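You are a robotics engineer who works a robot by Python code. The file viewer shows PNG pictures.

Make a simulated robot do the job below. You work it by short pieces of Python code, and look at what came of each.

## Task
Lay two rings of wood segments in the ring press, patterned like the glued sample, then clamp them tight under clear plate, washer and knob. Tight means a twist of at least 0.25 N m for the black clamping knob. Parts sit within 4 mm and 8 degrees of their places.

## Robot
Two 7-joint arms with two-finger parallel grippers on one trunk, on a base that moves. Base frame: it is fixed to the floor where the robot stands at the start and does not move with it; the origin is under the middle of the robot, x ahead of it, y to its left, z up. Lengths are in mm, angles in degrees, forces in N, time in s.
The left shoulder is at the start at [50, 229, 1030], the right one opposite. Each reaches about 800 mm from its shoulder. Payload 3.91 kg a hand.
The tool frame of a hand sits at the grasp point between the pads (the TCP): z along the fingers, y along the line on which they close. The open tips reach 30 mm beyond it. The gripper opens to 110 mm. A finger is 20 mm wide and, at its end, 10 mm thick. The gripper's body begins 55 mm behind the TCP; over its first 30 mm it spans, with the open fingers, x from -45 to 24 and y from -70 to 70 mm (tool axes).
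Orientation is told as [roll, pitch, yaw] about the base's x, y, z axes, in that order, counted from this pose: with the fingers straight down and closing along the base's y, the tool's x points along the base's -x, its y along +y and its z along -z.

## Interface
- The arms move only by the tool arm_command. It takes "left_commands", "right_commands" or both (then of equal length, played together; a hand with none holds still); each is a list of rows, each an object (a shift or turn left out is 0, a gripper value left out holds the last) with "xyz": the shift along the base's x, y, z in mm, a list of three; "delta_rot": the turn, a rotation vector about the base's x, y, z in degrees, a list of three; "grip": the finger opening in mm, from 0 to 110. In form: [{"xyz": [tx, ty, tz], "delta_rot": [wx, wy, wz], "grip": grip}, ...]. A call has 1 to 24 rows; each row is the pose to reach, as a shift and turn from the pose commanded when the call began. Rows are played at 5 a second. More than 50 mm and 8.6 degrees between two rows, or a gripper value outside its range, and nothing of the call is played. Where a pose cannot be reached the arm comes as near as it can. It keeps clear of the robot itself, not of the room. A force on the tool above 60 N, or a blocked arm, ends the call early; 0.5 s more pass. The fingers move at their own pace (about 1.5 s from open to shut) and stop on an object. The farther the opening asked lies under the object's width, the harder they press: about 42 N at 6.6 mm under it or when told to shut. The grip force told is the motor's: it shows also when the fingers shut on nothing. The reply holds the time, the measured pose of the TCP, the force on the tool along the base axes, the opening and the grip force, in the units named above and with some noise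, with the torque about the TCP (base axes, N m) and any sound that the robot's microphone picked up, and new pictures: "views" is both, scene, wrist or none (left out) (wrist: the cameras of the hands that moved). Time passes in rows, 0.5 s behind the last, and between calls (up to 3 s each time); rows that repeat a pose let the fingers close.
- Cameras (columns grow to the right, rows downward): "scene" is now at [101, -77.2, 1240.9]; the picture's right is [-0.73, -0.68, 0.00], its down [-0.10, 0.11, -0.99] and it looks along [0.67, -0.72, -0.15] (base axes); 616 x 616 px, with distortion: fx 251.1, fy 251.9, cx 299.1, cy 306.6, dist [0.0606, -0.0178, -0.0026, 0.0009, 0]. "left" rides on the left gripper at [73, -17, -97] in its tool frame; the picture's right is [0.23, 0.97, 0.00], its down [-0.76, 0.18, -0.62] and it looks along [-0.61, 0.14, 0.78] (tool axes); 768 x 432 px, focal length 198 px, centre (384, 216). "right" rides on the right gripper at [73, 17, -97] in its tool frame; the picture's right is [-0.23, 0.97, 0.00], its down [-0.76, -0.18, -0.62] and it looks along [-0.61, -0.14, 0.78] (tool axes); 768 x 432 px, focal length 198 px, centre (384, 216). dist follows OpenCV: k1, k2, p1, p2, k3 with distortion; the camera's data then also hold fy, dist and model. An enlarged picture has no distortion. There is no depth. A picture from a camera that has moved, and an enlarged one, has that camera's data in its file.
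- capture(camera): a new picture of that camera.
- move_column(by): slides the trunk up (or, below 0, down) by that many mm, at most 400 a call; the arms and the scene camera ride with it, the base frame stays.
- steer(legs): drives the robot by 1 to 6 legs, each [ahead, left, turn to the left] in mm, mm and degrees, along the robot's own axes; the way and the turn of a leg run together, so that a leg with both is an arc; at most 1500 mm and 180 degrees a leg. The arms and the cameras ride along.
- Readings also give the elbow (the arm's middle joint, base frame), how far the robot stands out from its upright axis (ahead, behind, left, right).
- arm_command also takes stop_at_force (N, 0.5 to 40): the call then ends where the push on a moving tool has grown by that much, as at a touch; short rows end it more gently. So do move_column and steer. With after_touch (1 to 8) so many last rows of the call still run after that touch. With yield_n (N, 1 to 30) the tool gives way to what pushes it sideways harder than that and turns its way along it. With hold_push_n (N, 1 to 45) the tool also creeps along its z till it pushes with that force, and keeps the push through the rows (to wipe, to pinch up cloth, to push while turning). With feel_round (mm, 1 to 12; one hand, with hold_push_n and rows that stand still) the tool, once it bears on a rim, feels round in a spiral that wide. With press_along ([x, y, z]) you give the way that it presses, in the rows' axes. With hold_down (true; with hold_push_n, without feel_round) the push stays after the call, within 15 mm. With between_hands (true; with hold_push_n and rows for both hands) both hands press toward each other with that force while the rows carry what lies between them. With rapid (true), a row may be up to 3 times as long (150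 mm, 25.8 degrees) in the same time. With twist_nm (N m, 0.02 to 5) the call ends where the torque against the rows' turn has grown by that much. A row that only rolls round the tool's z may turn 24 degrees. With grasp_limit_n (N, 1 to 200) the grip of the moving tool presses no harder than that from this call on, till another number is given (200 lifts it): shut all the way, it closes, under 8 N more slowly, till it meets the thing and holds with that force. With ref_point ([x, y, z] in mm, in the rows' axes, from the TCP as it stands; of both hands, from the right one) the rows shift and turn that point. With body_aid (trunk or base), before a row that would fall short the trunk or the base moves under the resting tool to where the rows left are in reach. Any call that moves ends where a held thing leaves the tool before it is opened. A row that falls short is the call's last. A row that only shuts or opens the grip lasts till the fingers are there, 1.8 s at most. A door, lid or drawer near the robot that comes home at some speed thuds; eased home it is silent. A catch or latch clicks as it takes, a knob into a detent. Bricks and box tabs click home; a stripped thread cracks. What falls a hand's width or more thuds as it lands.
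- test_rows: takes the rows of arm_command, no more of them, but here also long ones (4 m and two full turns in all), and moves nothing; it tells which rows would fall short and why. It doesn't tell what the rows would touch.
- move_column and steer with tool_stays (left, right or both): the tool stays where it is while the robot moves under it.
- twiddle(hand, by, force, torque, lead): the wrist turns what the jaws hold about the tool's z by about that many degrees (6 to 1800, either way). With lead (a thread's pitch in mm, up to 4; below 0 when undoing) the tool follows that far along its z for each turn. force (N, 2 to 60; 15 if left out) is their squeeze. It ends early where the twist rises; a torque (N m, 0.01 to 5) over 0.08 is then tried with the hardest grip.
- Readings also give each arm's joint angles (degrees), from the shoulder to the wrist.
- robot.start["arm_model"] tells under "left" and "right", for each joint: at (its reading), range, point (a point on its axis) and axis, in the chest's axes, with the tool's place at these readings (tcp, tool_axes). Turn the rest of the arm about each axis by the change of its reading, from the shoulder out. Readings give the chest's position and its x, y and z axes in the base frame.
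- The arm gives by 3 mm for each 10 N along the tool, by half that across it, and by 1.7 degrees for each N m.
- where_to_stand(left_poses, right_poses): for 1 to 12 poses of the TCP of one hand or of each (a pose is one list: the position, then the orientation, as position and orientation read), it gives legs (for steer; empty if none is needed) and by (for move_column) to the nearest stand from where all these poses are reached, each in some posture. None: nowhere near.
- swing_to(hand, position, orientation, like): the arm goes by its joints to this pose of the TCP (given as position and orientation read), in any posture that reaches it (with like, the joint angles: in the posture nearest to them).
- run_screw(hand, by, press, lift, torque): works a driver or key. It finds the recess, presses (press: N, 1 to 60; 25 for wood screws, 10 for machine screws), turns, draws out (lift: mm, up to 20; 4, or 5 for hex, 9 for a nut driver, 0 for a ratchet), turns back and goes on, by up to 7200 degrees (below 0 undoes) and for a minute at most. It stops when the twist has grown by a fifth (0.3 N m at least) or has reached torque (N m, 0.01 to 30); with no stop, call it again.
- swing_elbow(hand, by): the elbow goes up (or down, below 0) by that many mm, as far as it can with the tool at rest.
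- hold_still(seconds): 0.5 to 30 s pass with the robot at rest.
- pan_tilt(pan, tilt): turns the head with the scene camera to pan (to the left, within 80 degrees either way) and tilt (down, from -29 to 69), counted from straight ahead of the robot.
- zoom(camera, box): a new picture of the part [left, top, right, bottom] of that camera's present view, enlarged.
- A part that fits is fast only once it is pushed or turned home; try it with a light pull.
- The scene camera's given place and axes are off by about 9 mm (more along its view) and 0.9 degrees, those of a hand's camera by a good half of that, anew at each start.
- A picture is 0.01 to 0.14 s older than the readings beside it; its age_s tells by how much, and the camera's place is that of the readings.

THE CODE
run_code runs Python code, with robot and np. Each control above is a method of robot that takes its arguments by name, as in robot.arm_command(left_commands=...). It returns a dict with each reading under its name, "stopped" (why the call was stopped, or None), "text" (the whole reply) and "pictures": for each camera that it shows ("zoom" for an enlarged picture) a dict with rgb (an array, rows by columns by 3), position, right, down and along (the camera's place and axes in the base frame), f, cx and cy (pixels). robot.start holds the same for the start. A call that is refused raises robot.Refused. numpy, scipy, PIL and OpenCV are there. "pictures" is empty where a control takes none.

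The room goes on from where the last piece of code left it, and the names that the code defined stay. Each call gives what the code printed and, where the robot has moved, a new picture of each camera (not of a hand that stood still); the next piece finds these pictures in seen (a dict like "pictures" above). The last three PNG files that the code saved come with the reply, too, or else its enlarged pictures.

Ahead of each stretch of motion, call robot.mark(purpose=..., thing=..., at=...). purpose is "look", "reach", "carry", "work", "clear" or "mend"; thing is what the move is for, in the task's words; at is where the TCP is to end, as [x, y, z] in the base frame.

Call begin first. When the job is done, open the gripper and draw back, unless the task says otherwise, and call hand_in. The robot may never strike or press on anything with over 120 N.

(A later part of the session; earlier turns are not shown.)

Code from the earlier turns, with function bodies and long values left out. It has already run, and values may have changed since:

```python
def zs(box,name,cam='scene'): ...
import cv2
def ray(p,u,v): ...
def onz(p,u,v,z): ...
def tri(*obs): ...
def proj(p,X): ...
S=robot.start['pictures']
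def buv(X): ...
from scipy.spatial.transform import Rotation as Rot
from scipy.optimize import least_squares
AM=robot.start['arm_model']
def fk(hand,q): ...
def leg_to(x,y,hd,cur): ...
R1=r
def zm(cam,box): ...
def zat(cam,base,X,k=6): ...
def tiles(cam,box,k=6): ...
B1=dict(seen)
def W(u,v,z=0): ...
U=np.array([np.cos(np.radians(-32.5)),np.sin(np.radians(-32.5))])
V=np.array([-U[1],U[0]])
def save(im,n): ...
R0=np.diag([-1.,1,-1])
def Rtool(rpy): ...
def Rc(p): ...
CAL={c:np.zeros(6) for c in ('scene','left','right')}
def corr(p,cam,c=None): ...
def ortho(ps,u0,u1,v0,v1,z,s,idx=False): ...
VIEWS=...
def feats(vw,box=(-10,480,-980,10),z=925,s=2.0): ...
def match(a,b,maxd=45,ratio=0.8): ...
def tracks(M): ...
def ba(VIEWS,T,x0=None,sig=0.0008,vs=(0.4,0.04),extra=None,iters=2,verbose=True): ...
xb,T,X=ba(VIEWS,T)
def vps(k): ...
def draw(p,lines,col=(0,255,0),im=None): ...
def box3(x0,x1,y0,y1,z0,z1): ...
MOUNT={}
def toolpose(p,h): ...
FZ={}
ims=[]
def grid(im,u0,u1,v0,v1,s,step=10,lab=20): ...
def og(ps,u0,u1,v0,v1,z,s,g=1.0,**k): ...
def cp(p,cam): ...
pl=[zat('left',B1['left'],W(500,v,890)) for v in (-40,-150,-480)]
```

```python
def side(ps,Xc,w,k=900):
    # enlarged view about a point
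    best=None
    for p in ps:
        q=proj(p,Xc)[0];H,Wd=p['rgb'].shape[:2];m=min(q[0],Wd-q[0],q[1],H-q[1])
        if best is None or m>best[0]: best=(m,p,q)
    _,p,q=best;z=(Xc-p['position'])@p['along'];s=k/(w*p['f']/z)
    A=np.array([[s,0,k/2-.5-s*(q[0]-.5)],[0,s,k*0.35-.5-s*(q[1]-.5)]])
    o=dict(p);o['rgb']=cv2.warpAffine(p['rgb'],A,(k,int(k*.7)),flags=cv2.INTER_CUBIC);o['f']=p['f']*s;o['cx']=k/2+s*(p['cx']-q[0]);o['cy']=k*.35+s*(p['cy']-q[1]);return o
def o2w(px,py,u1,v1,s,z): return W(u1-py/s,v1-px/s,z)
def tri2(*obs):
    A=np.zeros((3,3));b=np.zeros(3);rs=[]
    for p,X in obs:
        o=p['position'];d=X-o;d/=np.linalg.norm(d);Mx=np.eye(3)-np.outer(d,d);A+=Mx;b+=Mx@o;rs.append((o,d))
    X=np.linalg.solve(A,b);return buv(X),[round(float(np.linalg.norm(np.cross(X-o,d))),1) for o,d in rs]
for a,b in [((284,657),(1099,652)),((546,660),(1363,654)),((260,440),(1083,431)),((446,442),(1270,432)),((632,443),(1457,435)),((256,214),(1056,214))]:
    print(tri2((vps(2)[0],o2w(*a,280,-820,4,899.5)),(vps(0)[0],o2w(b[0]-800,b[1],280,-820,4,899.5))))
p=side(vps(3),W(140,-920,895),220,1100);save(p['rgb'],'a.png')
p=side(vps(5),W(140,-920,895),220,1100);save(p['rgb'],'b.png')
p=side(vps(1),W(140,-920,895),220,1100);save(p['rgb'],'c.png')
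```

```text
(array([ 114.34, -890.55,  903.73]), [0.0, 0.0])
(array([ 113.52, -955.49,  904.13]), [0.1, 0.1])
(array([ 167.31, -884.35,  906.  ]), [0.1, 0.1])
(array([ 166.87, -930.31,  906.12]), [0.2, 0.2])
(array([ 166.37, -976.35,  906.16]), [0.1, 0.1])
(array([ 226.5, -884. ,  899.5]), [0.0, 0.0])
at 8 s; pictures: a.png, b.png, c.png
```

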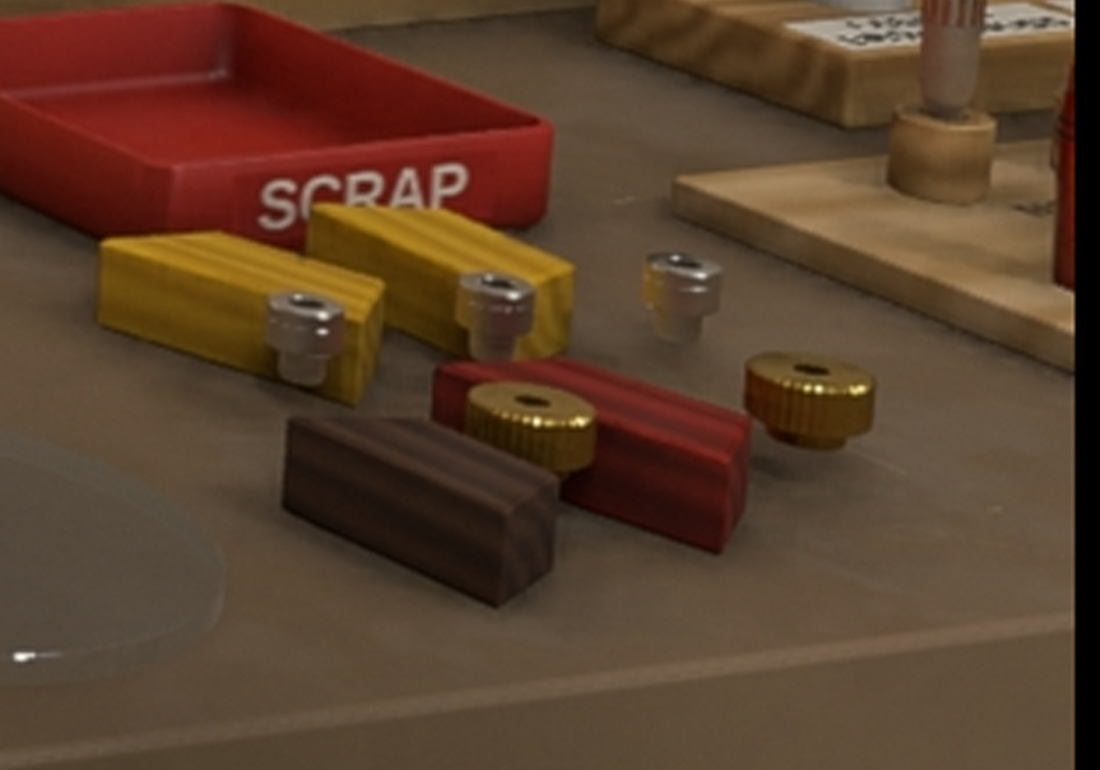

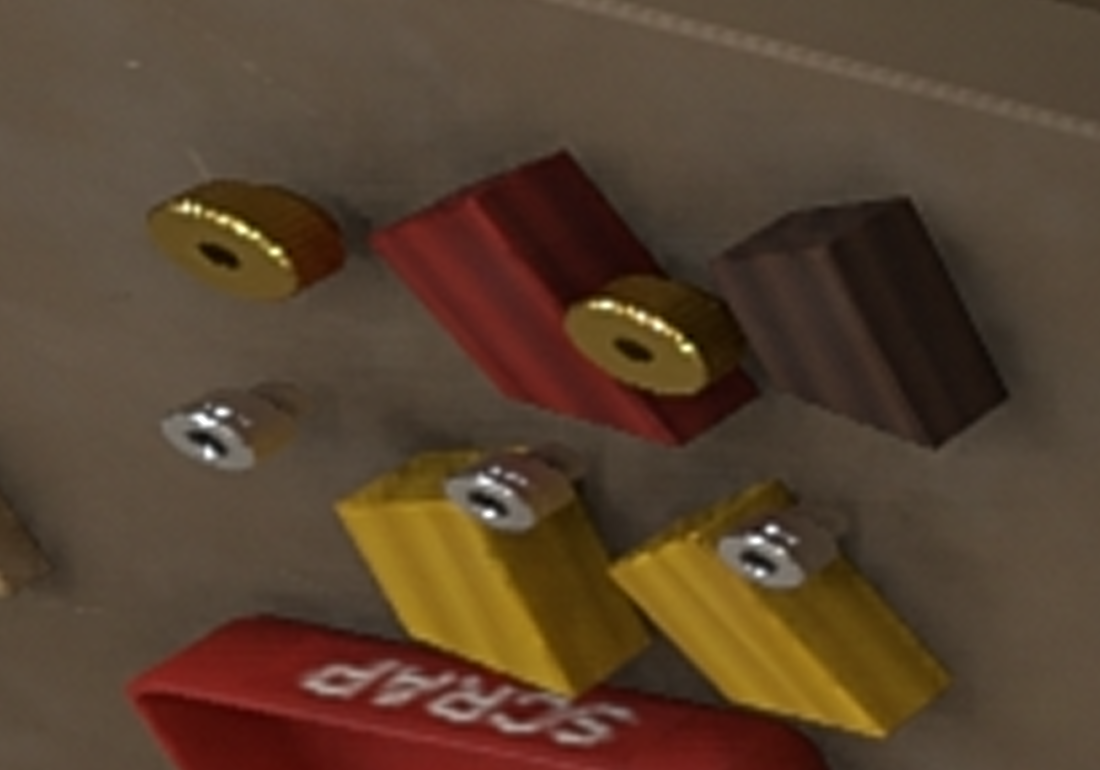

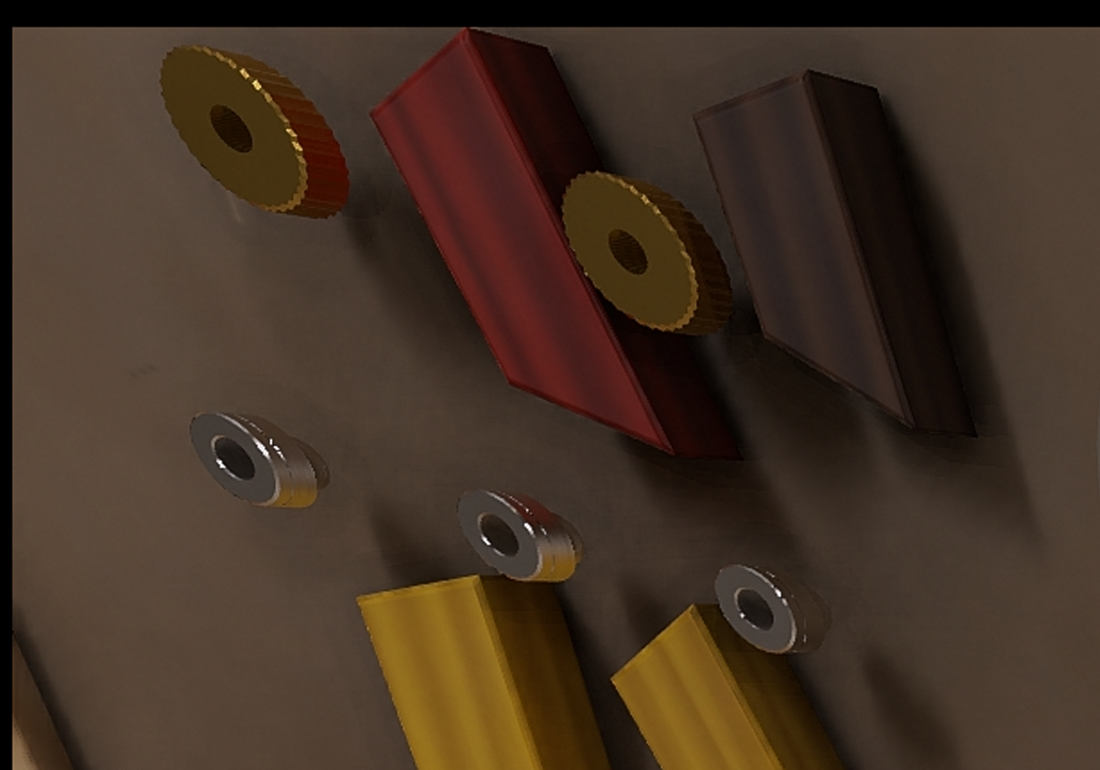

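```python
a=zm('scene',[300,120,420,240]);b=zm('scene',[160,90,300,230]);c=zm('scene',[340,0,616,276])
save(np.hstack([a['rgb'],b['rgb'],c['rgb']]),'a.png')
zA,zB,zC=[corr(p,'scene',CAL['scene']+xb[18:24]) for p in (a,b,c)]
a=zm('left',[230,140,390,230]);b=zm('left',[330,190,490,280])
lA,lB=[corr(p,'left',CAL['left']+xb[24:30]) for p in (a,b)]
save(np.hstack([a['rgb'],b['rgb']]),'b.png')
im=cv2.resize(S['scene']['rgb'][250:380,220:460],None,fx=6,fy=6,interpolation=cv2.INTER_CUBIC);save(im,'c.png')
```

```text
at 8 s; pictures: a.png, b.png, c.png
```

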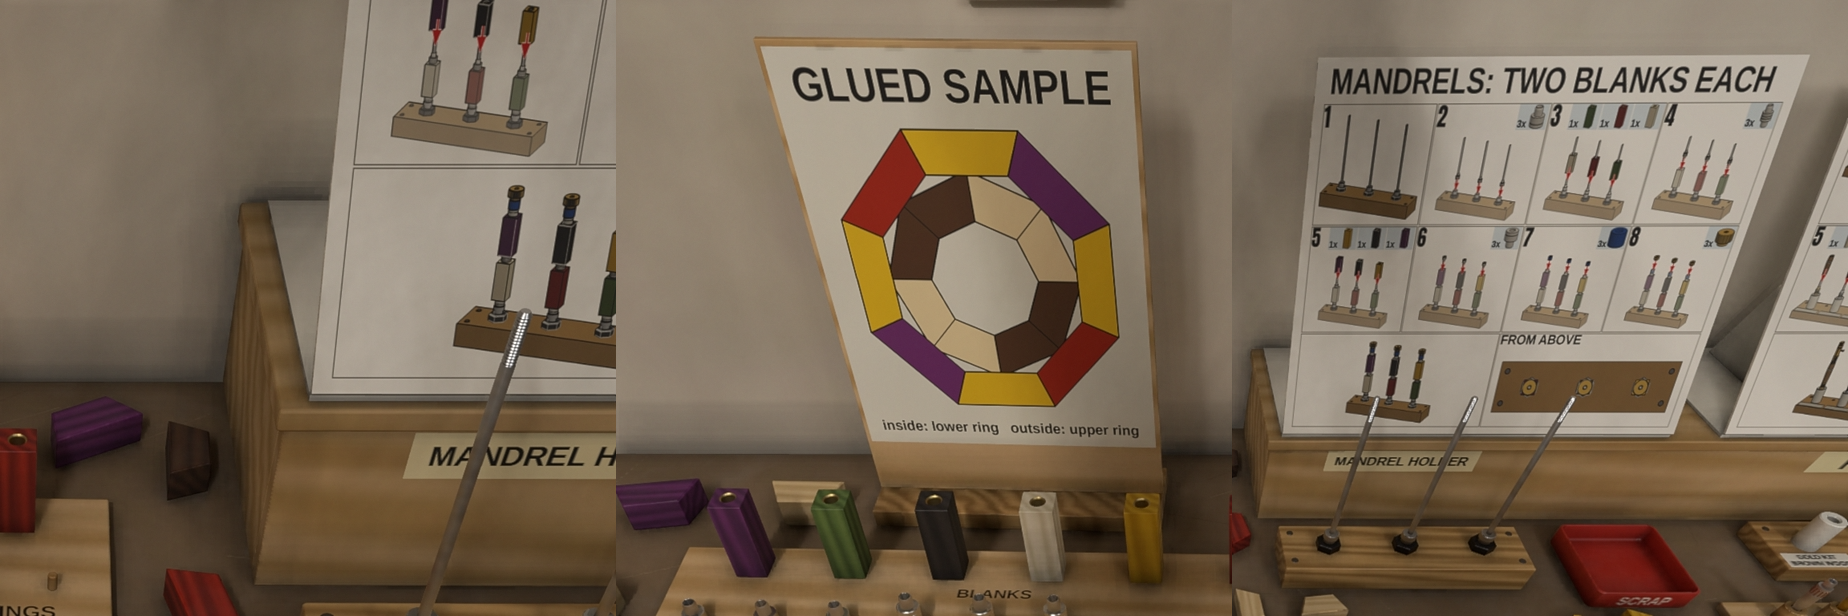

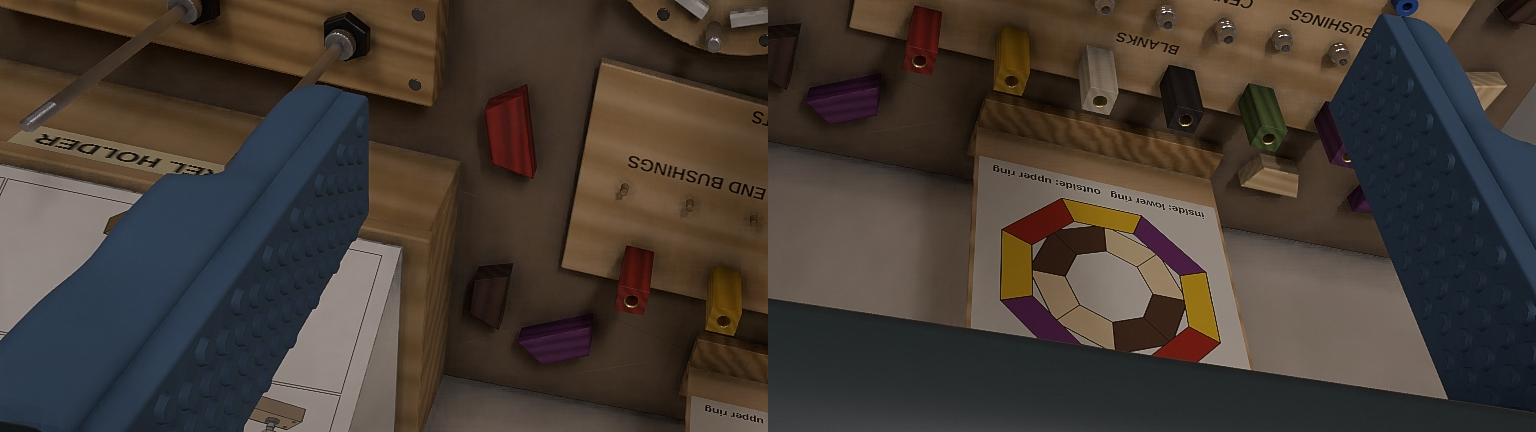

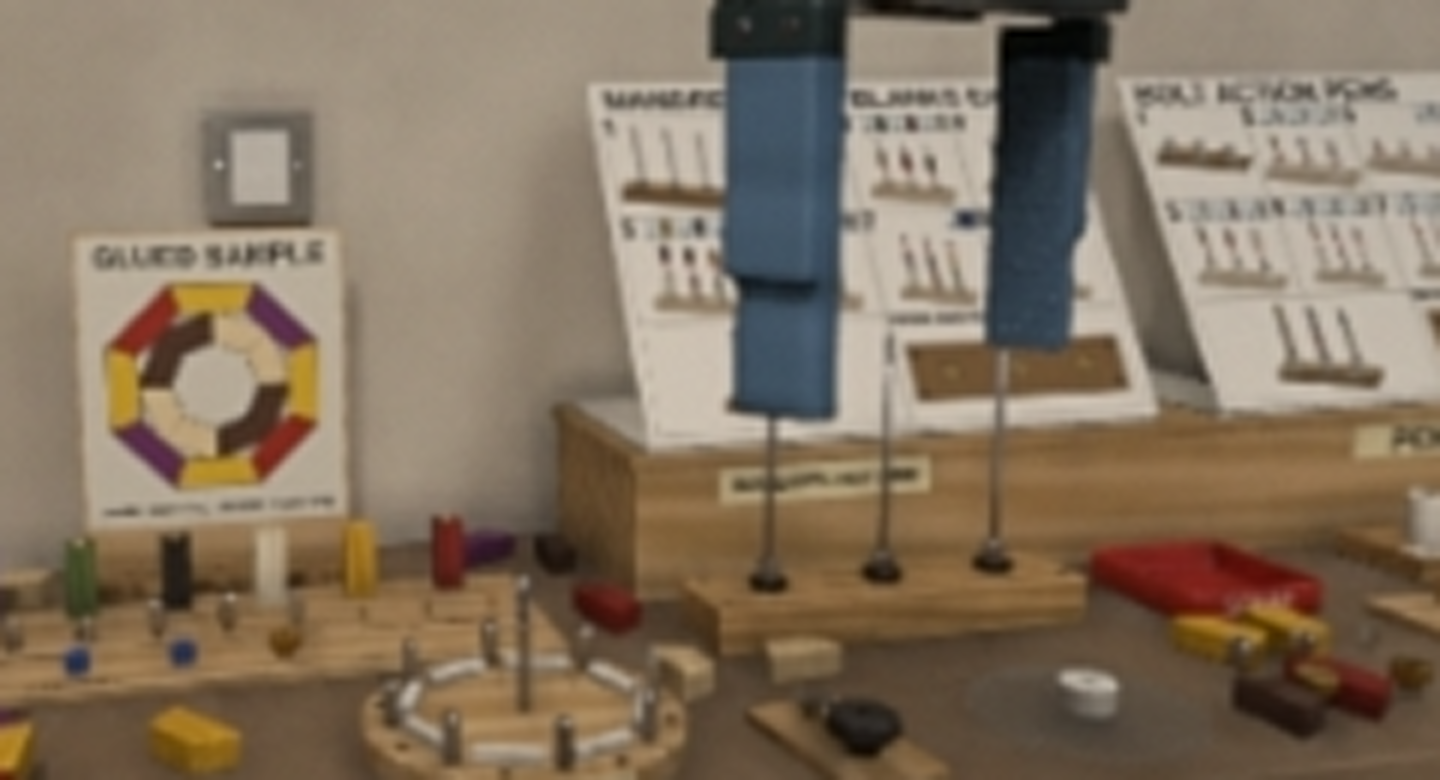

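```python
s0=corr(S['scene'],'scene',CAL['scene']+xb[36:42])
def c6(x,y): return (s0,220+x/6,250+y/6)
def T_(n,*o):
    X,e=tri(*o);print(n,buv(X),e)
T_('riser top FL',(zA,279,408),(lA,433,234),c6(635,456))
T_('riser top BL',(zA,241,204),c6(555,403))
print('riser bot FL',buv(onz(zA,256,584,879.5)),buv(onz(lA,460,161,879.5)),'BL',buv(onz(zA,222,382,879.5)),buv(onz(lA,443,375,879.5)))
T_('board BL',(zA,309,395),(lA,402,248),c6(647,445))
T_('board TL',(zC,1319-1232,58),c6(587,84))
T_('card TL',(zB,754-616,38),c6(72,232))
T_('card TR',(zB,1137-616,42),c6(339,229))
T_('card white BL',(zB,872-616,441),(lB,1212-768,201),c6(88,529))
T_('card white BR',(zB,1156-616,447),(lB,979-768,156),c6(346,518))
T_('rod1 top',(zC,1376-1232,398),(zA,525,312),(vps(2)[0],*proj(vps(2)[0],o2w(868,35,520,20,1.5,898))[0]))
T_('rod2 top',(zC,1474-1232,398),(lA,23,127),c6(890,335))
T_('blank green',(zB,832-616,496),(lB,1269-768,138))
T_('blank red',(zA,18,439),(lA,631,299))
T_('blank purple',(zB,728-616,497),(vps(2)[0],*proj(vps(2)[0],o2w(217,247,600,20,2.4,899.5))[0]))
T_('switch BL',(corr(B1['scene'],'scene'),240,88),c6(206,222))
T_('switch TR',(corr(B1['scene'],'scene'),270,33),c6(312,109))
print('bench back',buv(onz(zA,100,381,879.5)),buv(onz(lA,560,399,879.5)))
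print('front edge',buv(o2w(300,688,520,20,1.5,898)), buv(onz(vps(1)[0],*proj(vps(1)[0],o2w(700,695,520,20,1.5,898))[0],879.5)))
```

```text
riser top FL [ 391.87 -569.63  992.64] [2.1, 1.0, 1.8]
riser top BL [ 590.67 -573.25  992.29] [1.0, 1.0]
riser bot FL [ 404.82 -577.82  879.5 ] [ 403.86 -577.56  879.5 ] BL [ 598.68 -578.04  879.5 ] [ 599.79 -579.15  879.5 ]
board BL [ 402.98 -584.84  995.54] [0.7, 0.6, 0.6]
board TL [ 553.28 -587.81 1254.06] [0.2, 0.2]
card TL [ 543.74 -189.86 1148.54] [0.5, 0.5]
card TR [ 549.03 -387.34 1145.14] [0.3, 0.3]
card white BL [ 538.77 -193.65  926.39] [1.8, 3.2, 2.0]
card white BR [ 538.78 -385.75  921.56] [1.6, 0.6, 1.3]
rod1 top [ 319.43 -639.79 1082.69] [0.5, 0.5, 0.3]
rod2 top [ 318.7  -726.22 1082.12] [0.9, 1.0, 0.2]
blank green [ 450.9  -188.96  945.64] [0.1, 0.1]
blank red [ 443.95 -446.24  943.76] [0.3, 0.3]
blank purple [ 458.08 -120.86  940.25] [0.1, 0.1]
switch BL [ 605.44 -292.12 1147.59] [1.6, 1.6]
switch TR [ 590.1  -374.59 1235.74] [0.1, 0.1]
bench back [ 600.28 -500.38  879.5 ] [ 602.96 -483.94  879.5 ]
front edge [  61.33 -180.    898.  ] [  56.34 -446.04  879.5 ]
at 8 s; pictures: none, as the robot has not moved
```

```python
from scipy.ndimage import map_coordinates,gaussian_filter
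ZT=879.5;TN=np.tan(np.radians(22.5));HB=-32.5
DIM={'L':[64.5,25.,20.],'U':[71.,25.,20.]}
def kind(n): return 'L' if n[0] in 'CD' else 'U'
def segverts(k,dim=None):
    a,w,h=DIM[k] if dim is None else dim
    q=np.array([[w/2,-a*TN],[w/2,a*TN],[-w/2,(a-w)*TN],[-w/2,-(a-w)*TN]])
    return np.vstack([np.c_[q,np.zeros(4)],np.c_[q,np.full(4,-h)]])   # origin: middle of the top face, x outward
def Rz(a): return Rot.from_euler('z',a,degrees=True).as_matrix()
def segworld(n,ps,dim=None): return W(ps[0],ps[1],ps[2])+segverts(kind(n),dim)@Rz(ps[3]+HB).T
def from_corners(s1,s2,b1,b2):
    s1,s2,b1,b2=[np.array(x,float) for x in (s1,s2,b1,b2)];c=(s1+s2+b1+b2)/4;t=s2-s1;n=np.array([t[1],-t[0]])
    if n@((s1+s2)/2-c)<0:n=-n
    return np.array([c[0],c[1],899.5,np.degrees(np.arctan2(n[1],n[0]))])
f15=lambda x,y:(520-y/1.5,20-x/1.5); f4=lambda x,y:(280-y/4,-820-x/4); f24=lambda x,y:(600-y/2.4,20-x/2.4)
cs=dict(Y1=(f15,(313,592),(392,635),(344,568),(395,596)),Y2=(f15,(388,404),(432,481),(364,436),(392,486)),D2=(f15,(447,592),(517,630),(443,626),(482,649)),
 D1=(f15,(93,267),(72,341),(55,267),(40,308)),C1=(f15,(55,115),(45,192),(85,133),(78,179)),C3=(f15,(833,381),(836,458),(869,395),(871,441)),C4=(f15,(930,433),(1006,425),(941,398),(989,394)),R1=(f15,(819,188),(835,274),(856,193),(864,250)),
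 Y3=(f4,(256,214),(324,440),(368,226),(412,366)),Y4=(f4,(497,181),(496,418),(599,225),(596,376)),R2=(f4,(306,541),(363,768),(416,555),(453,696)),D4=(f4,(114,604),(128,806),(212,636),(219,758)),
 P1=(f24,(68,160),(205,139),(101,217),(187,200)),C2=(f24,(328,146),(447,148),(351,204),(424,206)),P2=(f24,(1175,218),(1300,156),(1169,155),(1251,115)),D3=(f24,(1336,175),(1330,296),(1391,200),(1386,276)))
SEG={n:from_corners(*[c[0](*x) for x in c[1:]]) for n,c in cs.items()}
def vis_edges(Vw,cam,toponly=False):
    c=Vw.mean(0);faces=[[0,1,2,3],[4,5,6,7]]+[[i,(i+1)%4,(i+1)%4+4,i+4] for i in range(4)];vis=[]
    for f in faces:
        n=np.cross(Vw[f[1]]-Vw[f[0]],Vw[f[2]]-Vw[f[1]]);m=Vw[f].mean(0)
        if n@(m-c)<0:n=-n
        d=cam-m;vis.append(n@d/np.linalg.norm(n)/np.linalg.norm(d)>0.0)
    E={}
    for f,v in zip(faces,vis):
        for i in range(4): E.setdefault(tuple(sorted((f[i],f[(i+1)%4]))),[]).append(v)
    return [(e,sum(v)) for e,v in E.items() if any(v) and (not toponly or e[1]<4)]
def best_pic(ps,X):
    b=None
    for p in ps:
        if ((X-p['position'])@p['along']).min()<=0: continue
        q=proj(p,X);H,Wd=p['rgb'].shape[:2];m=min(q[:,0].min(),Wd-q[:,0].max(),q[:,1].min(),H-q[:,1].max())
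        m=m+(p['f'] if m>3 else 0)
        if b is None or m>b[0]: b=(m,p)
    return b[1]
_sm={}
def smooth(p):
    k=id(p['rgb'])
    if k not in _sm or _sm[k][0] is not p['rgb']:
        if len(_sm)>60:_sm.clear()
        _sm[k]=(p['rgb'],gaussian_filter(np.sqrt(p['rgb'].astype(np.float32)+4),(1.2,1.2,0)))
    return _sm[k][1]
def edge_search(p,A,B,rng,n=12,t0=.12,t1=.88,mask=None):
    # returns edge fractions, found pixel, normal, strength ; rng in mm
    ts=np.linspace(t0,t1,n);X=A+(B-A)*ts[:,None];q=proj(p,X);d=q[-1]-q[0];L=np.linalg.norm(d)
    if L<6: return []
    d/=L;nn=np.array([-d[1],d[0]]);sc=p['f']/((X.mean(0)-p['position'])@p['along']);r=max(rng*sc,2.5)
    ss=np.arange(-r,r+.01,.5);im=smooth(p);H,Wd=im.shape[:2];out=[]
    al=np.linspace(-1,1,5)*min(L/n/2,5)
    for t,qq in zip(ts,q):
        if not(r+2<qq[0]<Wd-r-2 and r+2<qq[1]<H-r-2):continue
        if mask is not None and mask[int(qq[1]),int(qq[0])]:continue
        P=qq-0.5+ss[:,None,None]*nn+al[None,:,None]*d
        pr=np.stack([map_coordinates(im[...,c],[P[...,1],P[...,0]],order=1).mean(1) for c in range(3)],1)
        g=np.linalg.norm(np.gradient(pr,axis=0),axis=1)*2;gw=g*np.exp(-.5*(ss/r)**2);i=int(np.argmax(gw[1:-1]))+1
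        if g[i]<0.04 or g[i]<g[i-1]*.97 or g[i]<g[i+1]*.97: continue
        den=g[i-1]-2*g[i]+g[i+1];o=np.clip(.5*(g[i-1]-g[i+1])/den,-1,1) if den<0 else 0
        out.append((t,qq+nn*(ss[i]+o*.5),nn,min(g[i]/.3,1.),sc))
    return out
def fit_model(vf,x0,views,free,rngs=(3,1.5,.8),prior=None,edges=None,maskf=None):
    x=np.array(x0,float);free=list(free)
    for rng in rngs:
        Vw=vf(x);obs=[]
        for ps in views:
            for (a,b),k in (edges or vis_edges)(Vw,ps[0]['position']):
                p=best_pic(ps,Vw[[a,b]]);L=np.linalg.norm(Vw[a]-Vw[b])
                o=edge_search(p,Vw[a],Vw[b],rng,n=max(3,int(L/3)),mask=maskf(p) if maskf else None)
                if o: obs.append((p,a,b,np.array([y[0] for y in o]),np.array([y[1] for y in o]),o[0][2],np.array([y[3] for y in o])*(0.4 if a>=4 else 1),o[0][4]))
        def res(y):
            xx=x.copy();xx[free]=y;Vw=vf(xx)
            r=[((proj(p,Vw[a]+(Vw[b]-Vw[a])*t[:,None])-q)@nn)/sc*w for p,a,b,t,q,nn,w,sc in obs]
            if prior is not None: r.append((y-np.array(x0,float)[free])/np.array(prior)*0.2)
            return np.concatenate(r)
        so=least_squares(res,x[free],loss='cauchy',f_scale=rng/4);x[free]=so.x
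    return x,float(np.median(np.abs(so.fun))),len(so.fun)
def overlay(ps,Vs,Xc,w=110,k=380,g=.75):
    p=side(ps,Xc,w,k);im=(255*(p['rgb']/255.)**g).astype(np.uint8)
    for Vw in Vs: im=draw(p,[Vw[list(e)] for e,_ in vis_edges(Vw,p['position'])],im=im)
    return im
def sheet(ims,nx):
    ims=list(ims)
    while len(ims)%nx: ims.append(np.zeros_like(ims[0]))
    return np.vstack([np.hstack(ims[i:i+nx]) for i in range(0,len(ims),nx)])
VW=[vps(0),vps(1),vps(2)];ims=[]
use=dict(P1=[0,2],C1=[0,2],C4=[0,1],P2=[0,1],D3=[0,1],R1=[0,1])
for n in SEG:
    vs=[VW[i] for i in use.get(n,[0,1,2])]
    x,e,m=fit_model(lambda x:segworld(n,x[:4],x[4:]),np.r_[SEG[n],DIM[kind(n)]],vs,range(7),prior=[3,3,2,5,3,2,1])
    print(n,x,round(e,2),m);SEG[n]=x[:4]
    ims.append(overlay(vs[0],[segworld(n,x[:4],x[4:])],W(*x[:2],892)))
save(sheet(ims,4),'a.png')
```

```text
Y1 [ 121.14 -219.62  897.92  151.19   70.71   25.     21.75] 0.09 231
Y2 [ 219.29 -242.64  897.74  -58.57   70.91   25.72   18.22] 0.07 267
D2 [ 102.94 -293.66  897.76  -29.48   61.51   24.77   18.81] 0.12 179
D1 [ 323.59  -21.    896.99 -109.57   61.41   23.82   18.57] 0.06 224
C1 [418.23 -24.15 897.27  82.29  60.92  24.22  18.87] 0.1 156
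C3 [ 241.73 -548.71  898.25   93.7    61.03   23.86   17.7 ] 0.05 239
C4 [ 243.72 -624.83  898.28 -173.09   61.1    23.75   17.83] 0.04 158
R1 [ 368.8  -544.26  898.39  102.41   71.     24.87   18.34] 0.07 179
Y3 [ 202.3  -905.21  899.23  107.38   71.13   25.98   19.92] 0.08 226
Y4 [ 205.01 -956.55  899.3    88.67   71.15   25.85   17.99] 0.06 264
R2 [ 120.08 -916.69  899.2   104.77   71.01   25.75   20.54] 0.1 221
D4 [ 105.29 -862.42  899.14   94.7    61.21   23.59   19.98] 0.08 182
P1 [527.86 -35.4  896.92   8.66  71.3   26.48  18.57] 0.07 174
C2 [ 528.16 -140.04  897.39   -1.74   61.01   23.88   17.47] 0.09 210
P2 [ 533.71 -489.89  898.44 -152.12   71.36   26.27   18.34] 0.09 181
D3 [ 502.75 -546.87  897.9    86.82   60.58   23.01   18.45] 0.08 136
at 8 s; pictures: a.png
```

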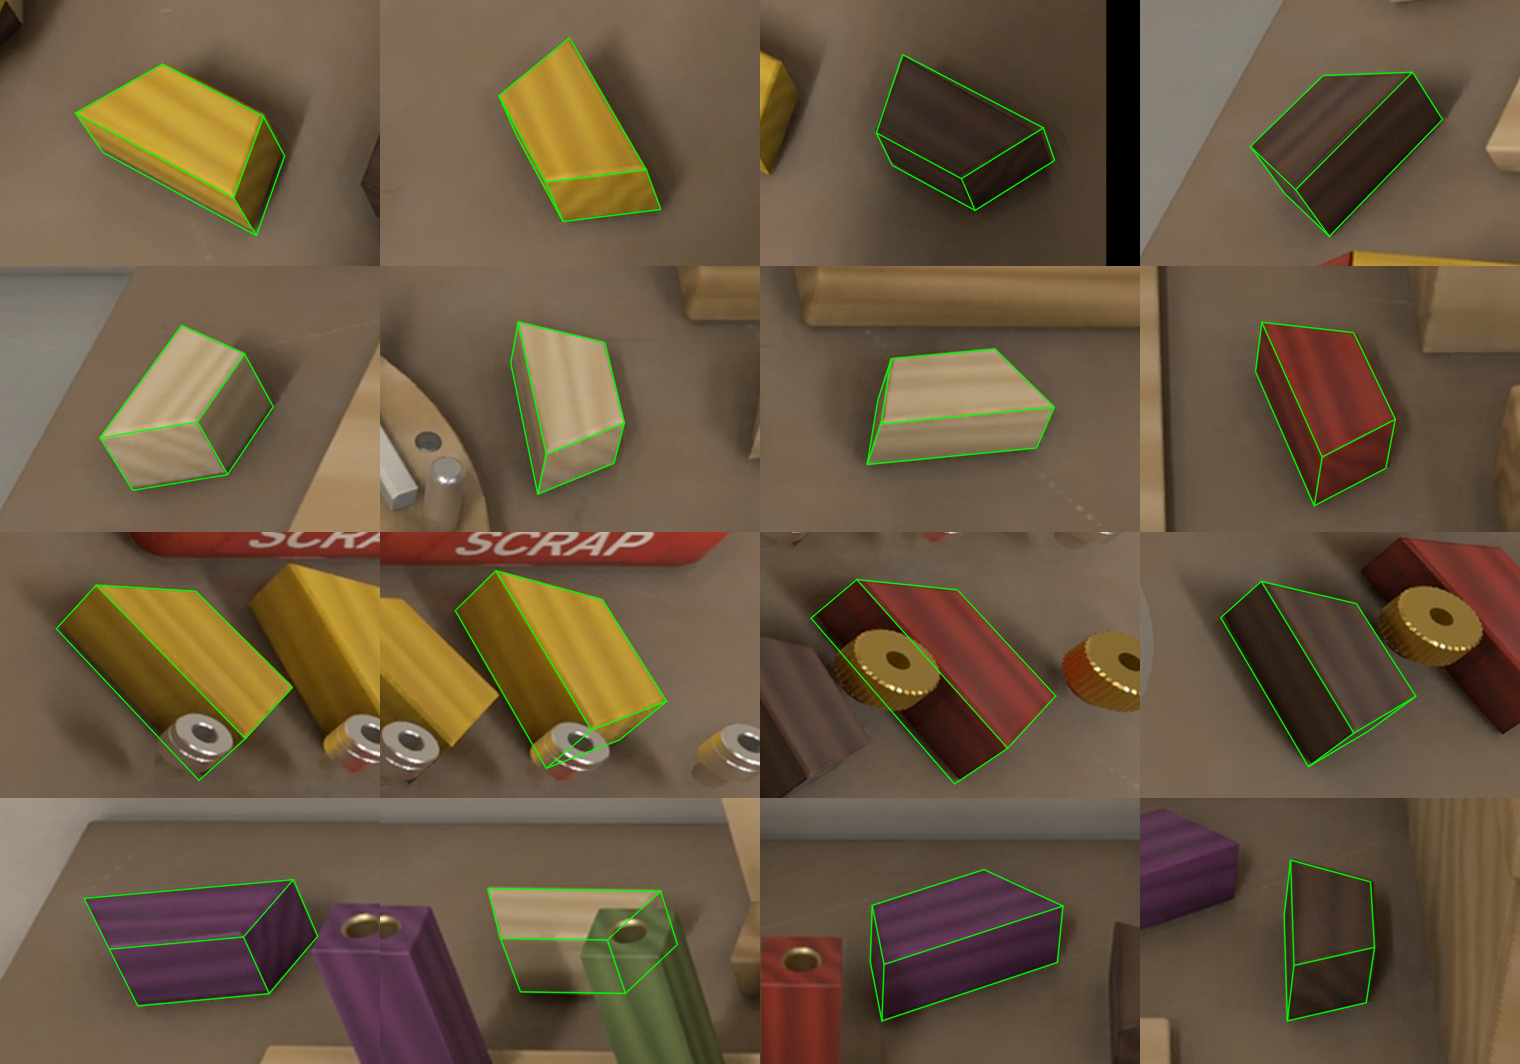

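```python
from scipy.spatial.transform import Slerp
from scipy.interpolate import CubicSpline
DIM={'L':[61.1,24.,20.],'U':[71.1,26.,20.]}
def barverts(x):
    # x: u,v,z(base top),rot, inner apothem, width, height, half length
    out=[]
    for k in range(8):
        q=np.array([[x[4]+x[5],-x[7]],[x[4]+x[5],x[7]],[x[4],x[7]],[x[4],-x[7]]])
        Vv=np.vstack([np.c_[q,np.full(4,x[6])],np.c_[q,np.zeros(4)]])
        out.append(W(*x[:3])+Vv@Rz(22.5+45*k+x[3]+HB).T)
    return np.vstack(out)
def multi_edges(Vw,cam):
    return [((a+8*k,b+8*k),c) for k in range(len(Vw)//8) for (a,b),c in vis_edges(Vw[8*k:8*k+8],cam)]
PR,e,m=fit_model(barverts,[190.6,-428.8,897,-.55,65,6,6,19],VW,range(8),rngs=(2,1.2,.7),edges=multi_edges);print(PR,e,m)
Vb=barverts(PR);save(np.hstack([overlay(VW[i],[Vb[8*k:8*k+8] for k in range(8)],W(*PR[:3]),230,800) for i in (0,1)]),'a.png')
def RT(g,tilt=None):
    R=Rz(g+HB)@R0
    return R if tilt is None else Rot.from_rotvec(np.radians(tilt)).as_matrix()@R
LAST=R1
def meas(h): return np.array(LAST[h+'_position'],float),Rtool(LAST[h+'_orientation'])
def gam(R): 
    return (np.degrees(np.arctan2(-R[1,0],-R[0,0]))-HB+180)%360-180
def mkrows(P0,Ra,poses,grips=None):
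    rows=[]
    for i,(P,R) in enumerate(poses):
        d=dict(xyz=[float(x) for x in P-P0],delta_rot=[float(x) for x in np.degrees(Rot.from_matrix(R@Ra.T).as_rotvec())])
        if grips is not None and grips[i] is not None: d['grip']=float(grips[i])
        rows.append(d)
    return rows
def slot(a,ring,d=1.5):
    A,w,h=DIM[ring];r=A-w/2+d;t=np.radians(a+PR[3])
    return np.array([PR[0]+r*np.cos(t),PR[1]+r*np.sin(t),PR[2]+h*(1 if ring=='L' else 2),a+PR[3]])
def test(h,wps):
    P0,Ra=meas(h);r=robot.test_rows(**{h+'_commands':mkrows(P0,Ra,[(W(*w[:3]),RT(w[3],w[4] if len(w)>4 else None)) for w in wps])});return r['text']
print(test('left',[(103,-294,965,60),(103,-294,920,60),(103,-294,980,60),(172,-475,980,-23),(172,-475,938,-23),(172,-475,980,-23),(323,-21,980,-20),(323,-21,920,-20),(323,-21,980,-20),(144,-448,980,-68),(144,-448,980,-113),(144,-448,980,-140),(144,-448,980,-170)]))
print(test('right',[(243,-625,1000,-40),(243,-625,965,-83),(243,-625,965,0),(243,-625,965,97),(190,-430,980,70),(190,-430,980,135),(190,-430,980,175),(190,-430,980,90),(190,-430,980,0),(190,-430,980,-90),(190,-430,980,-135)]))
```

```text
[ 190.42 -428.85  897.67   -0.67   64.07    5.94    6.24   19.01] 0.04597206898481203 798
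left hand would fall short: row 7, 8, 9, 10, 11, 12, 13 (row 7: joint 7 at its end (1 is at the shoulder); short by 120.0 mm and 1.0 degrees; another posture of the arm reaches the last pose; with body_aid the robot looks for a place from which the rows are in reach)
right hand would fall short: row 1, 2, 3, 4, 5, 6, 7, 8, 9, 10, 11 (row 1: joint 1, 2 at its end (1 is at the shoulder); short by 25.0 mm and 2.0 degrees; another posture of the arm reaches the last pose; with body_aid the robot looks for a place from which the rows are in reach)
at 8 s; pictures: scene, a.png
```

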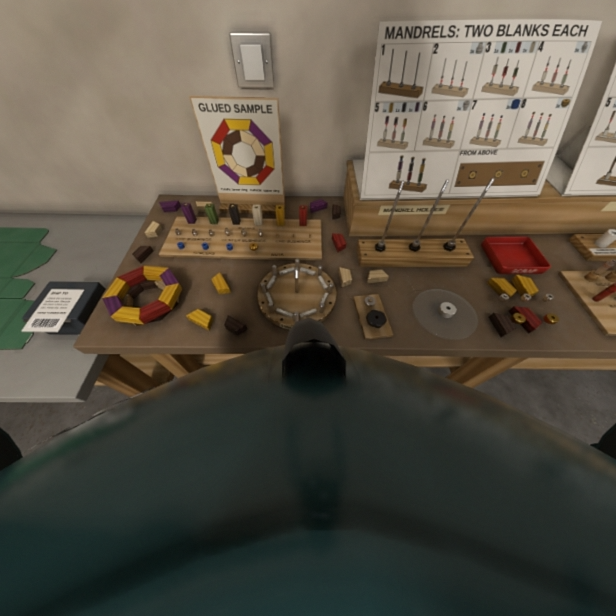

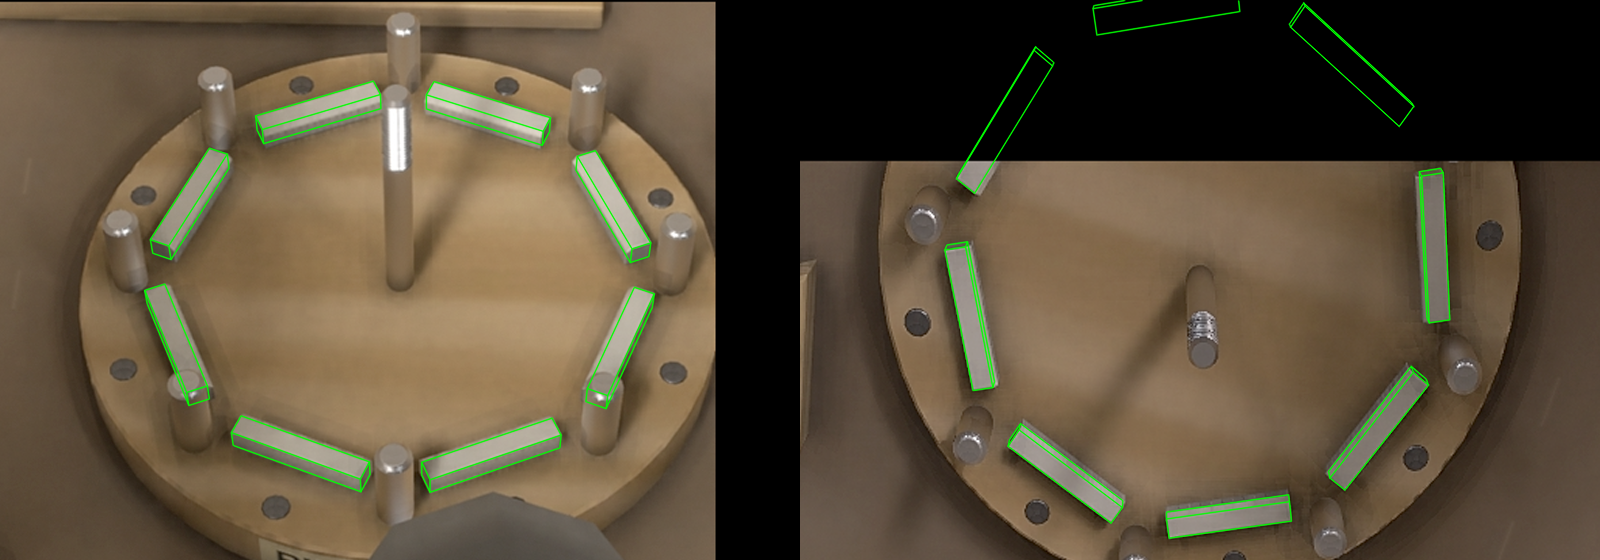

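```python
def chest(r=None):
    r=r or LAST;return np.array(r['chest position'],float),np.array(r['chest axes'],float)
print(chest())
def chest_at(u,v,z=1227.5,hd=0): return W(u,v,z),Rz(HB+hd)
def fkw(h,q,ch=None):
    c,A=ch or chest();P,R,pts=fk(h,q);return c+A@P,A@R,[c+A@p for p in pts]
for h in ('left','right'): print(fkw(h,LAST[h+'_joint angles'])[0],LAST[h+'_position'])
print(buv(chest()[0]))
def ik(h,P,R,q0,ch=None,elb=None,wq=0.02):
    lo,hi=np.array(AM[h]['range']).T
    def res(q):
        p,r,pts=fkw(h,q,ch);e=[p-P,200*Rot.from_matrix(r@R.T).as_rotvec(),wq*(q-q0)]
        if elb is not None: e.append([0.05*(pts[3][2]-elb)])
        return np.concatenate(e)
    so=least_squares(res,np.clip(q0,lo+.1,hi-.1),bounds=(lo,hi));return so.x,float(np.linalg.norm(so.fun[:6]))
qr=np.array(LAST['right_joint angles'])
for q0 in ([60,50,60,70,90,90,90],[60,50,60,70,-90,-90,0],[60,50,-60,70,90,-90,0],[60,50,-60,70,-90,90,0]):
    q,e=ik('right',W(150,-720,1150),RT(20),np.array(q0,float),elb=1200);print(q0,q,e,buv(fkw('right',q)[2][3]))
    if e<2:
        for t in np.linspace(0,1,9):
            p,r,pts=fkw('right',qr+(q-qr)*t);print('   ',buv(p),r[:,2],buv(pts[3]))
```

```text
(array([ 240. , -444.6, 1227.5]), array([[ 0.85, -0.53,  0.  ],
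       [ 0.53,  0.85, -0.  ],
       [ 0.  ,  0.  ,  1.  ]]))
[ 597.43 -231.47 1376.3 ] [586.1, -675.2, 1377.5]
[ 676.87 -645.01 1401.86] [247.1, -925.2, 1402.5]
[-274.8  -437.81 1227.5 ]
[60, 50, 60, 70, 90, 90, 90] [ 80.67  57.94  70.97 123.89  78.55 115.    41.14] 0.042886844872157666 [ 263.29 -473.92 1209.51]
    [ 201.34 -372.11 1401.86] [-0.  0. -1.] [ 124.15 -625.37 1449.32]
    [ 210.55 -304.23 1455.51] [ 0.47  0.46 -0.76] [ 148.42 -653.36 1406.44]
    [ 184.29 -296.43 1575.13] [ 0.62  0.77 -0.12] [ 172.51 -666.74 1359.9 ]
    [ 129.23 -391.21 1694.88] [0.36 0.73 0.58] [ 195.94 -664.73 1313.74]
    [  71.06 -571.92 1733.7 ] [-0.18  0.33  0.93] [ 217.86 -647.71 1271.97]
    [  40.   -762.42 1647.39] [-0.69 -0.21  0.69] [ 237.07 -617.23 1238.24]
    [  51.45 -870.29 1463.2 ] [-0.84 -0.55  0.01] [ 252.11 -575.79 1215.49]
    [  96.42 -846.96 1267.27] [-0.55 -0.45 -0.71] [ 261.38 -526.75 1205.66]
    [ 150.01 -720.   1149.98] [-0. -0. -1.] [ 263.29 -473.92 1209.51]
[60, 50, 60, 70, -90, -90, 0] [  80.7    57.93   70.94  123.89 -101.47 -115.   -138.85] 0.04978829088616754 [ 263.29 -473.86 1209.6 ]
    [ 201.34 -372.11 1401.86] [-0.  0. -1.] [ 124.15 -625.37 1449.32]
    [ 264.35 -405.56 1429.  ] [ 0.42 -0.14 -0.9 ] [ 148.42 -653.37 1406.43]
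    [ 310.55 -454.61 1482.14] [ 0.74 -0.29 -0.61] [ 172.51 -666.75 1359.88]
    [ 328.82 -536.72 1533.47] [ 0.84 -0.48 -0.27] [ 195.94 -664.73 1313.71]
    [ 318.89 -647.72 1544.44] [ 0.7  -0.71 -0.07] [ 217.87 -647.71 1271.95]
    [ 289.12 -755.87 1489.  ] [ 0.44 -0.89 -0.14] [ 237.08 -617.2  1238.23]
    [ 249.   -816.72 1374.48] [ 0.19 -0.87 -0.46] [ 252.12 -575.75 1215.5 ]
    [ 202.73 -801.68 1243.17] [ 0.05 -0.55 -0.83] [ 261.39 -526.69 1205.71]
    [ 150.02 -720.   1149.98] [-0. -0. -1.] [ 263.29 -473.86 1209.6 ]
[60, 50, -60, 70, 90, -90, 0] [  83.83  147.    -70.94  112.6   102.49 -115.     12.81] 107.04813645494504 [  14.66 -793.41 1260.55]
[60, 50, -60, 70, -90, 90, 0] [  83.85  147.    -70.94  112.61  -77.52  115.   -167.18] 107.00957629864783 [  14.65 -793.42 1260.43]
at 8 s; pictures: none, as the robot has not moved
```

```python
def chest(r=None):
    r=r or LAST;return np.array(r['chest position'],float),np.array(r['chest axes'],float).T
for h in ('left','right'): print(fkw(h,LAST[h+'_joint angles'])[0],LAST[h+'_position'])
for q0 in ([60,50,60,70,90,-90,0],[60,50,60,70,-90,-90,0],[60,50,-60,70,90,-90,0],[60,50,-60,70,-90,-90,0]):
    q,e=ik('right',W(150,-720,1100),RT(20),np.array(q0,float),elb=1220);print(q0,q,e,buv(fkw('right',q)[2][3]))
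    if e<2:
        for t in np.linspace(0,1,7):
            p,r,pts=fkw('right',qr+(q-qr)*t);print('   ',buv(p),r[:,2],buv(pts[3]))
ql=np.array(LAST['left_joint angles'])
for w in [(103,-294,965,60),(172,-475,980,-23),(323,-21,920,160),(144,-448,980,112)]:
    q,e=ik('left',W(*w[:3]),RT(w[3]),np.r_[ql[:6],w[3]-150],elb=1220);print(w,q,e,buv(fkw('left',q)[2][3]))
```

```text
[ 586.99 -674.31 1376.35] [586.1, -675.2, 1377.5]
[ 248.67 -924.99 1402.37] [247.1, -925.2, 1402.5]
[60, 50, 60, 70, 90, -90, 0] [  81.16   60.42  -67.34  110.09   91.05 -105.52   29.28] 0.012938622426181481 [ -53.64 -926.03 1209.44]
    [  -9.37 -838.31 1402.37] [-0. -0. -1.] [-271.08 -878.37 1449.85]
    [ -14.43 -902.01 1338.42] [ 0.08  0.09 -0.99] [-284.47 -925.41 1388.19]
    [   0.97 -925.88 1261.63] [ 0.11  0.17 -0.98] [-272.75 -958.13 1322.8 ]
    [  35.09 -910.3  1190.75] [ 0.1   0.23 -0.97] [-236.96 -974.71 1264.48]
    [  78.46 -862.69 1138.73] [ 0.06  0.24 -0.97] [-182.46 -974.44 1222.64]
    [ 119.51 -794.92 1109.65] [ 0.01  0.16 -0.99] [-117.94 -957.73 1203.58]
    [ 150.   -720.   1100.01] [ 0.  0. -1.] [ -53.64 -926.03 1209.44]
[60, 50, 60, 70, -90, -90, 0] [  87.69  -23.     76.49   90.38  -89.25 -115.    -87.  ] 86.45916485970024 [  68.87 -561.63 1220.44]
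[60, 50, -60, 70, 90, -90, 0] [  84.42   61.02  -71.42  110.09   92.2  -103.77   29.23] 0.007851276841045128 [ -55.27 -927.54 1217.91]
    [  -9.37 -838.31 1402.37] [-0. -0. -1.] [-271.08 -878.37 1449.85]
    [ -15.04 -902.87 1338.05] [ 0.08  0.09 -0.99] [-286.11 -925.26 1387.81]
    [   0.56 -926.55 1260.52] [ 0.12  0.18 -0.98] [-275.   -957.94 1322.19]
    [  35.49 -909.84 1189.36] [ 0.12  0.24 -0.96] [-238.97 -974.63 1264.39]
    [  79.41 -860.96 1137.82] [ 0.07  0.24 -0.97] [-183.86 -974.64 1224.24]
    [ 120.23 -792.93 1109.44] [ 0.02  0.17 -0.99] [-119.01 -958.45 1208.12]
    [ 150.01 -720.   1100.  ] [ 0.  0. -1.] [ -55.27 -927.54 1217.91]
[60, 50, -60, 70, -90, -90, 0] [  83.     60.77  -69.65  110.09   91.7  -104.52   29.26] 0.01764720031910491 [ -54.57 -926.93 1214.26]
    [  -9.37 -838.31 1402.37] [-0. -0. -1.] [-271.08 -878.37 1449.85]
    [ -14.77 -902.5  1338.22] [ 0.08  0.09 -0.99] [-285.4  -925.32 1387.99]
    [   0.73 -926.27 1261.01] [ 0.12  0.17 -0.98] [-274.04 -958.02 1322.48]
    [  35.3  -910.06 1189.98] [ 0.11  0.24 -0.97] [-238.12 -974.66 1264.47]
    [  78.98 -861.74 1138.22] [ 0.07  0.24 -0.97] [-183.29 -974.56 1223.59]
    [ 119.91 -793.82 1109.53] [ 0.02  0.16 -0.99] [-118.57 -958.16 1206.19]
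    [ 150.01 -720.   1100.  ] [ 0. -0. -1.] [ -54.57 -926.93 1214.26]
(103, -294, 965, 60) [  89.46   42.08 -103.67  118.19  -97.09   77.9   -43.42] 0.021014646460304966 [  15.8   -13.81 1220.32]
(172, -475, 980, -23) [  89.38    6.35  -99.73   83.28  -89.47   80.24 -126.4 ] 0.01590076791184787 [  83.99 -192.03 1220.69]
(323, -21, 920, 160) [  89.44   32.77 -128.     36.4   -57.85   68.02  -22.95] 0.03796258398413057 [  42.01  -52.42 1212.4 ]
(144, -448, 980, 112) [ 89.34  12.57 -99.59  94.2  -91.36  80.38  13.46] 0.0176625964386505 [  80.38 -158.52 1220.58]
at 8 s; pictures: none, as the robot has not moved
```

```python
TP={h:toolpose(seen[h] if h in seen else B1[h],h) for h in ('left','right')}
GAM={'left':0.,'right':0.};OPEN={'left':110.,'right':110.}
def b3(t): return np.array([U[0]*t[0]+V[0]*t[1],U[1]*t[0]+V[1]*t[1],t[2] if len(t)>2 else 0.])
def RP_(w): return Rot.from_rotvec(np.radians(b3(w[4:6]))).as_matrix()@Rz(w[3]+HB)@R0
def wof(P,R,g0=0):
    z=R[:,2];ax=np.cross([0,0,-1.],z);s=np.linalg.norm(ax);rv=ax/s*np.arctan2(s,-z[2]) if s>1e-9 else np.zeros(3)
    g=gam(Rot.from_rotvec(-rv).as_matrix()@R);g=g0+(g-g0+180)%360-180;t=np.degrees(rv)
    return np.r_[buv(P),g,t[:2]@U,t[:2]@V]
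def cur(h): return wof(*TP[h],GAM[h])
def w6(w): return np.r_[np.array(w,float),np.zeros(6-len(w))]
def path(w0,wps,vmax=44.,amax=7.6,blend=25.,ease=(1.5,2.5),nmin=2):
    Wp=[w0]+[w6(w) for w in wps];sc=np.array([1,1,1,vmax/amax,vmax/amax,vmax/amax])
    def dist(d): return np.maximum(np.linalg.norm(d[...,:3],axis=-1),np.linalg.norm(d[...,3:]*sc[3:],axis=-1))
    pts=[Wp[0]]
    for i in range(1,len(Wp)-1):
        a,b,c=Wp[i-1],Wp[i],Wp[i+1];la,lc=max(dist(b-a),1e-6),max(dist(c-b),1e-6)
        p=b+(a-b)*min(blend/la,.5);q=b+(c-b)*min(blend/lc,.5)
        pts+=[(1-t)**2*p+2*t*(1-t)*b+t*t*q for t in np.linspace(0,1,9)]
    pts=np.array(pts+[Wp[-1]]);s=np.r_[0,np.cumsum(dist(np.diff(pts,axis=0))+1e-9)];L=s[-1]
    n=nmin
    while True:
        t=np.arange(n)+.5;v=np.minimum(1,np.minimum(t/ease[0],(n-t)/ease[1]))
        if L/v.sum()*v.max()<=vmax: break
        n+=1
    ss=np.cumsum(v)/v.sum()*L
    return np.stack([np.interp(ss,s,pts[:,k]) for k in range(6)],1)
LOG=[]
def upd(r,hands=('left','right')):
    global LAST;LAST=r
    for h in hands:
        p=r['pictures'].get(h) or robot.capture(camera=h)['pictures'][h]
        PIC[h]=p;TP[h]=toolpose(p,h);GAM[h]=cur(h)[3];LOG.append((h,TP[h],r))
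PIC=dict(B1)
def show(h,r=None):
    r=r or LAST;print(h,'t',r['t'],'at',cur(h),'read',buv(np.array(r[h+'_position'])),'F',r[h+'_ft_force'],'open',r[h+'_opening'],r[h+'_gripper_force'],'q',r[h+'_joint angles'],'STOP',r['stopped'])
    for l in r['text'].split('\n'):
        if 'sound' in l or 'heard' in l or 'short' in l: print('  !',l)
def rows_for(h,ws,grips=None): return mkrows(*TP[h],[(W(*w[:3]),RP_(w)) for w in ws],grips)
def play(h,ws,grips=None,check=True,quiet=False,**k):
    rows=rows_for(h,ws,grips)
    if check:
        t=robot.test_rows(**{h+'_commands':rows})['text']
        if 'short' in t and 'would fall short' in t: raise Exception(t)
    r=robot.arm_command(**{h+'_commands':rows},views='wrist',**k);GAM[h]=ws[-1][3];upd(r,[h])
    if not quiet or r['stopped']: show(h)
    return r
def go(h,wps,grip=None,gfrom=0.,pk={},**k):
    ws=path(cur(h),wps,**pk);n=len(ws)
    gr=None if grip is None else [grip if i>=gfrom*n else None for i in range(n)]
    if n>24: raise Exception('too many rows %d'%n)
    return play(h,ws,gr,**k)
def mark(purpose,thing,w): robot.mark(purpose=purpose,thing=thing,at=[float(x) for x in W(*w[:3])])
print(cur('left'),cur('right'))
s=SEG['D2'];w=[s[0],s[1],898+40+30,s[3]+90]
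mark('reach','dark wood segment',[s[0],s[1],917])
r=go('left',[w],grip=44,gfrom=.3)
print(r['text'])
```

```text
[ 141.03 -447.76 1376.05    0.38   -0.08    0.02] [  -9.41 -839.17 1403.54    0.34   -0.1    -0.01]
left t 11.2 at [ 103.13 -293.66  967.4    60.35   -0.13   -0.15] read [ 103.63 -292.77  966.5 ] F [0.0, 0.7, -1.2] open 44.2 0.1 q [109.5, 35.4, -127.2, 118.6, -87.4, 60.1, -42.7] STOP None
t: 11.2
left_position: [637.1, -525.6, 966.5]
left_orientation: [-0.2, 0.1, 27.9]
left_ft_force: [0.0, 0.7, -1.2]
left_torque: [0.01, 0.0, 0.02]
left_opening: 44.2
left_gripper_force: 0.1
left_joint angles: [109.5, 35.4, -127.2, 118.6, -87.4, 60.1, -42.7]
left_elbow: [706.8, -271.6, 1304.6]
right_position: [247.8, -926.1, 1401.7]
right_orientation: [0.0, 0.0, -32.2]
right_ft_force: [-1.0, -0.3, 0.7]
right_torque: [0.01, -0.03, -0.01]
right_opening: 110.0
right_gripper_force: 0.0
right_joint angles: [17.4, 136.0, 13.0, 91.2, 140.2, -115.2, 11.3]
right_elbow: [2.8, -820.7, 1450.3]
left joints allow a turn about the tool's z of: [130.0, -220.0]
trunk travel left (down, up): [-448.0, 55.0]
robot x, y, heading: [236.4, -443.6, -32.0]
stands out: [439.0, 295.0, 466.0, 509.0]
chest position: [239.3, -446.2, 1229.7]
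chest axes: [[0.8464, -0.5325, -0.0001], [0.5325, 0.8464, 0.0], [0.0001, 0.0, 1.0]]
head pan, tilt: [0.0, 55.1]
at 11 s; pictures: scene, left
```

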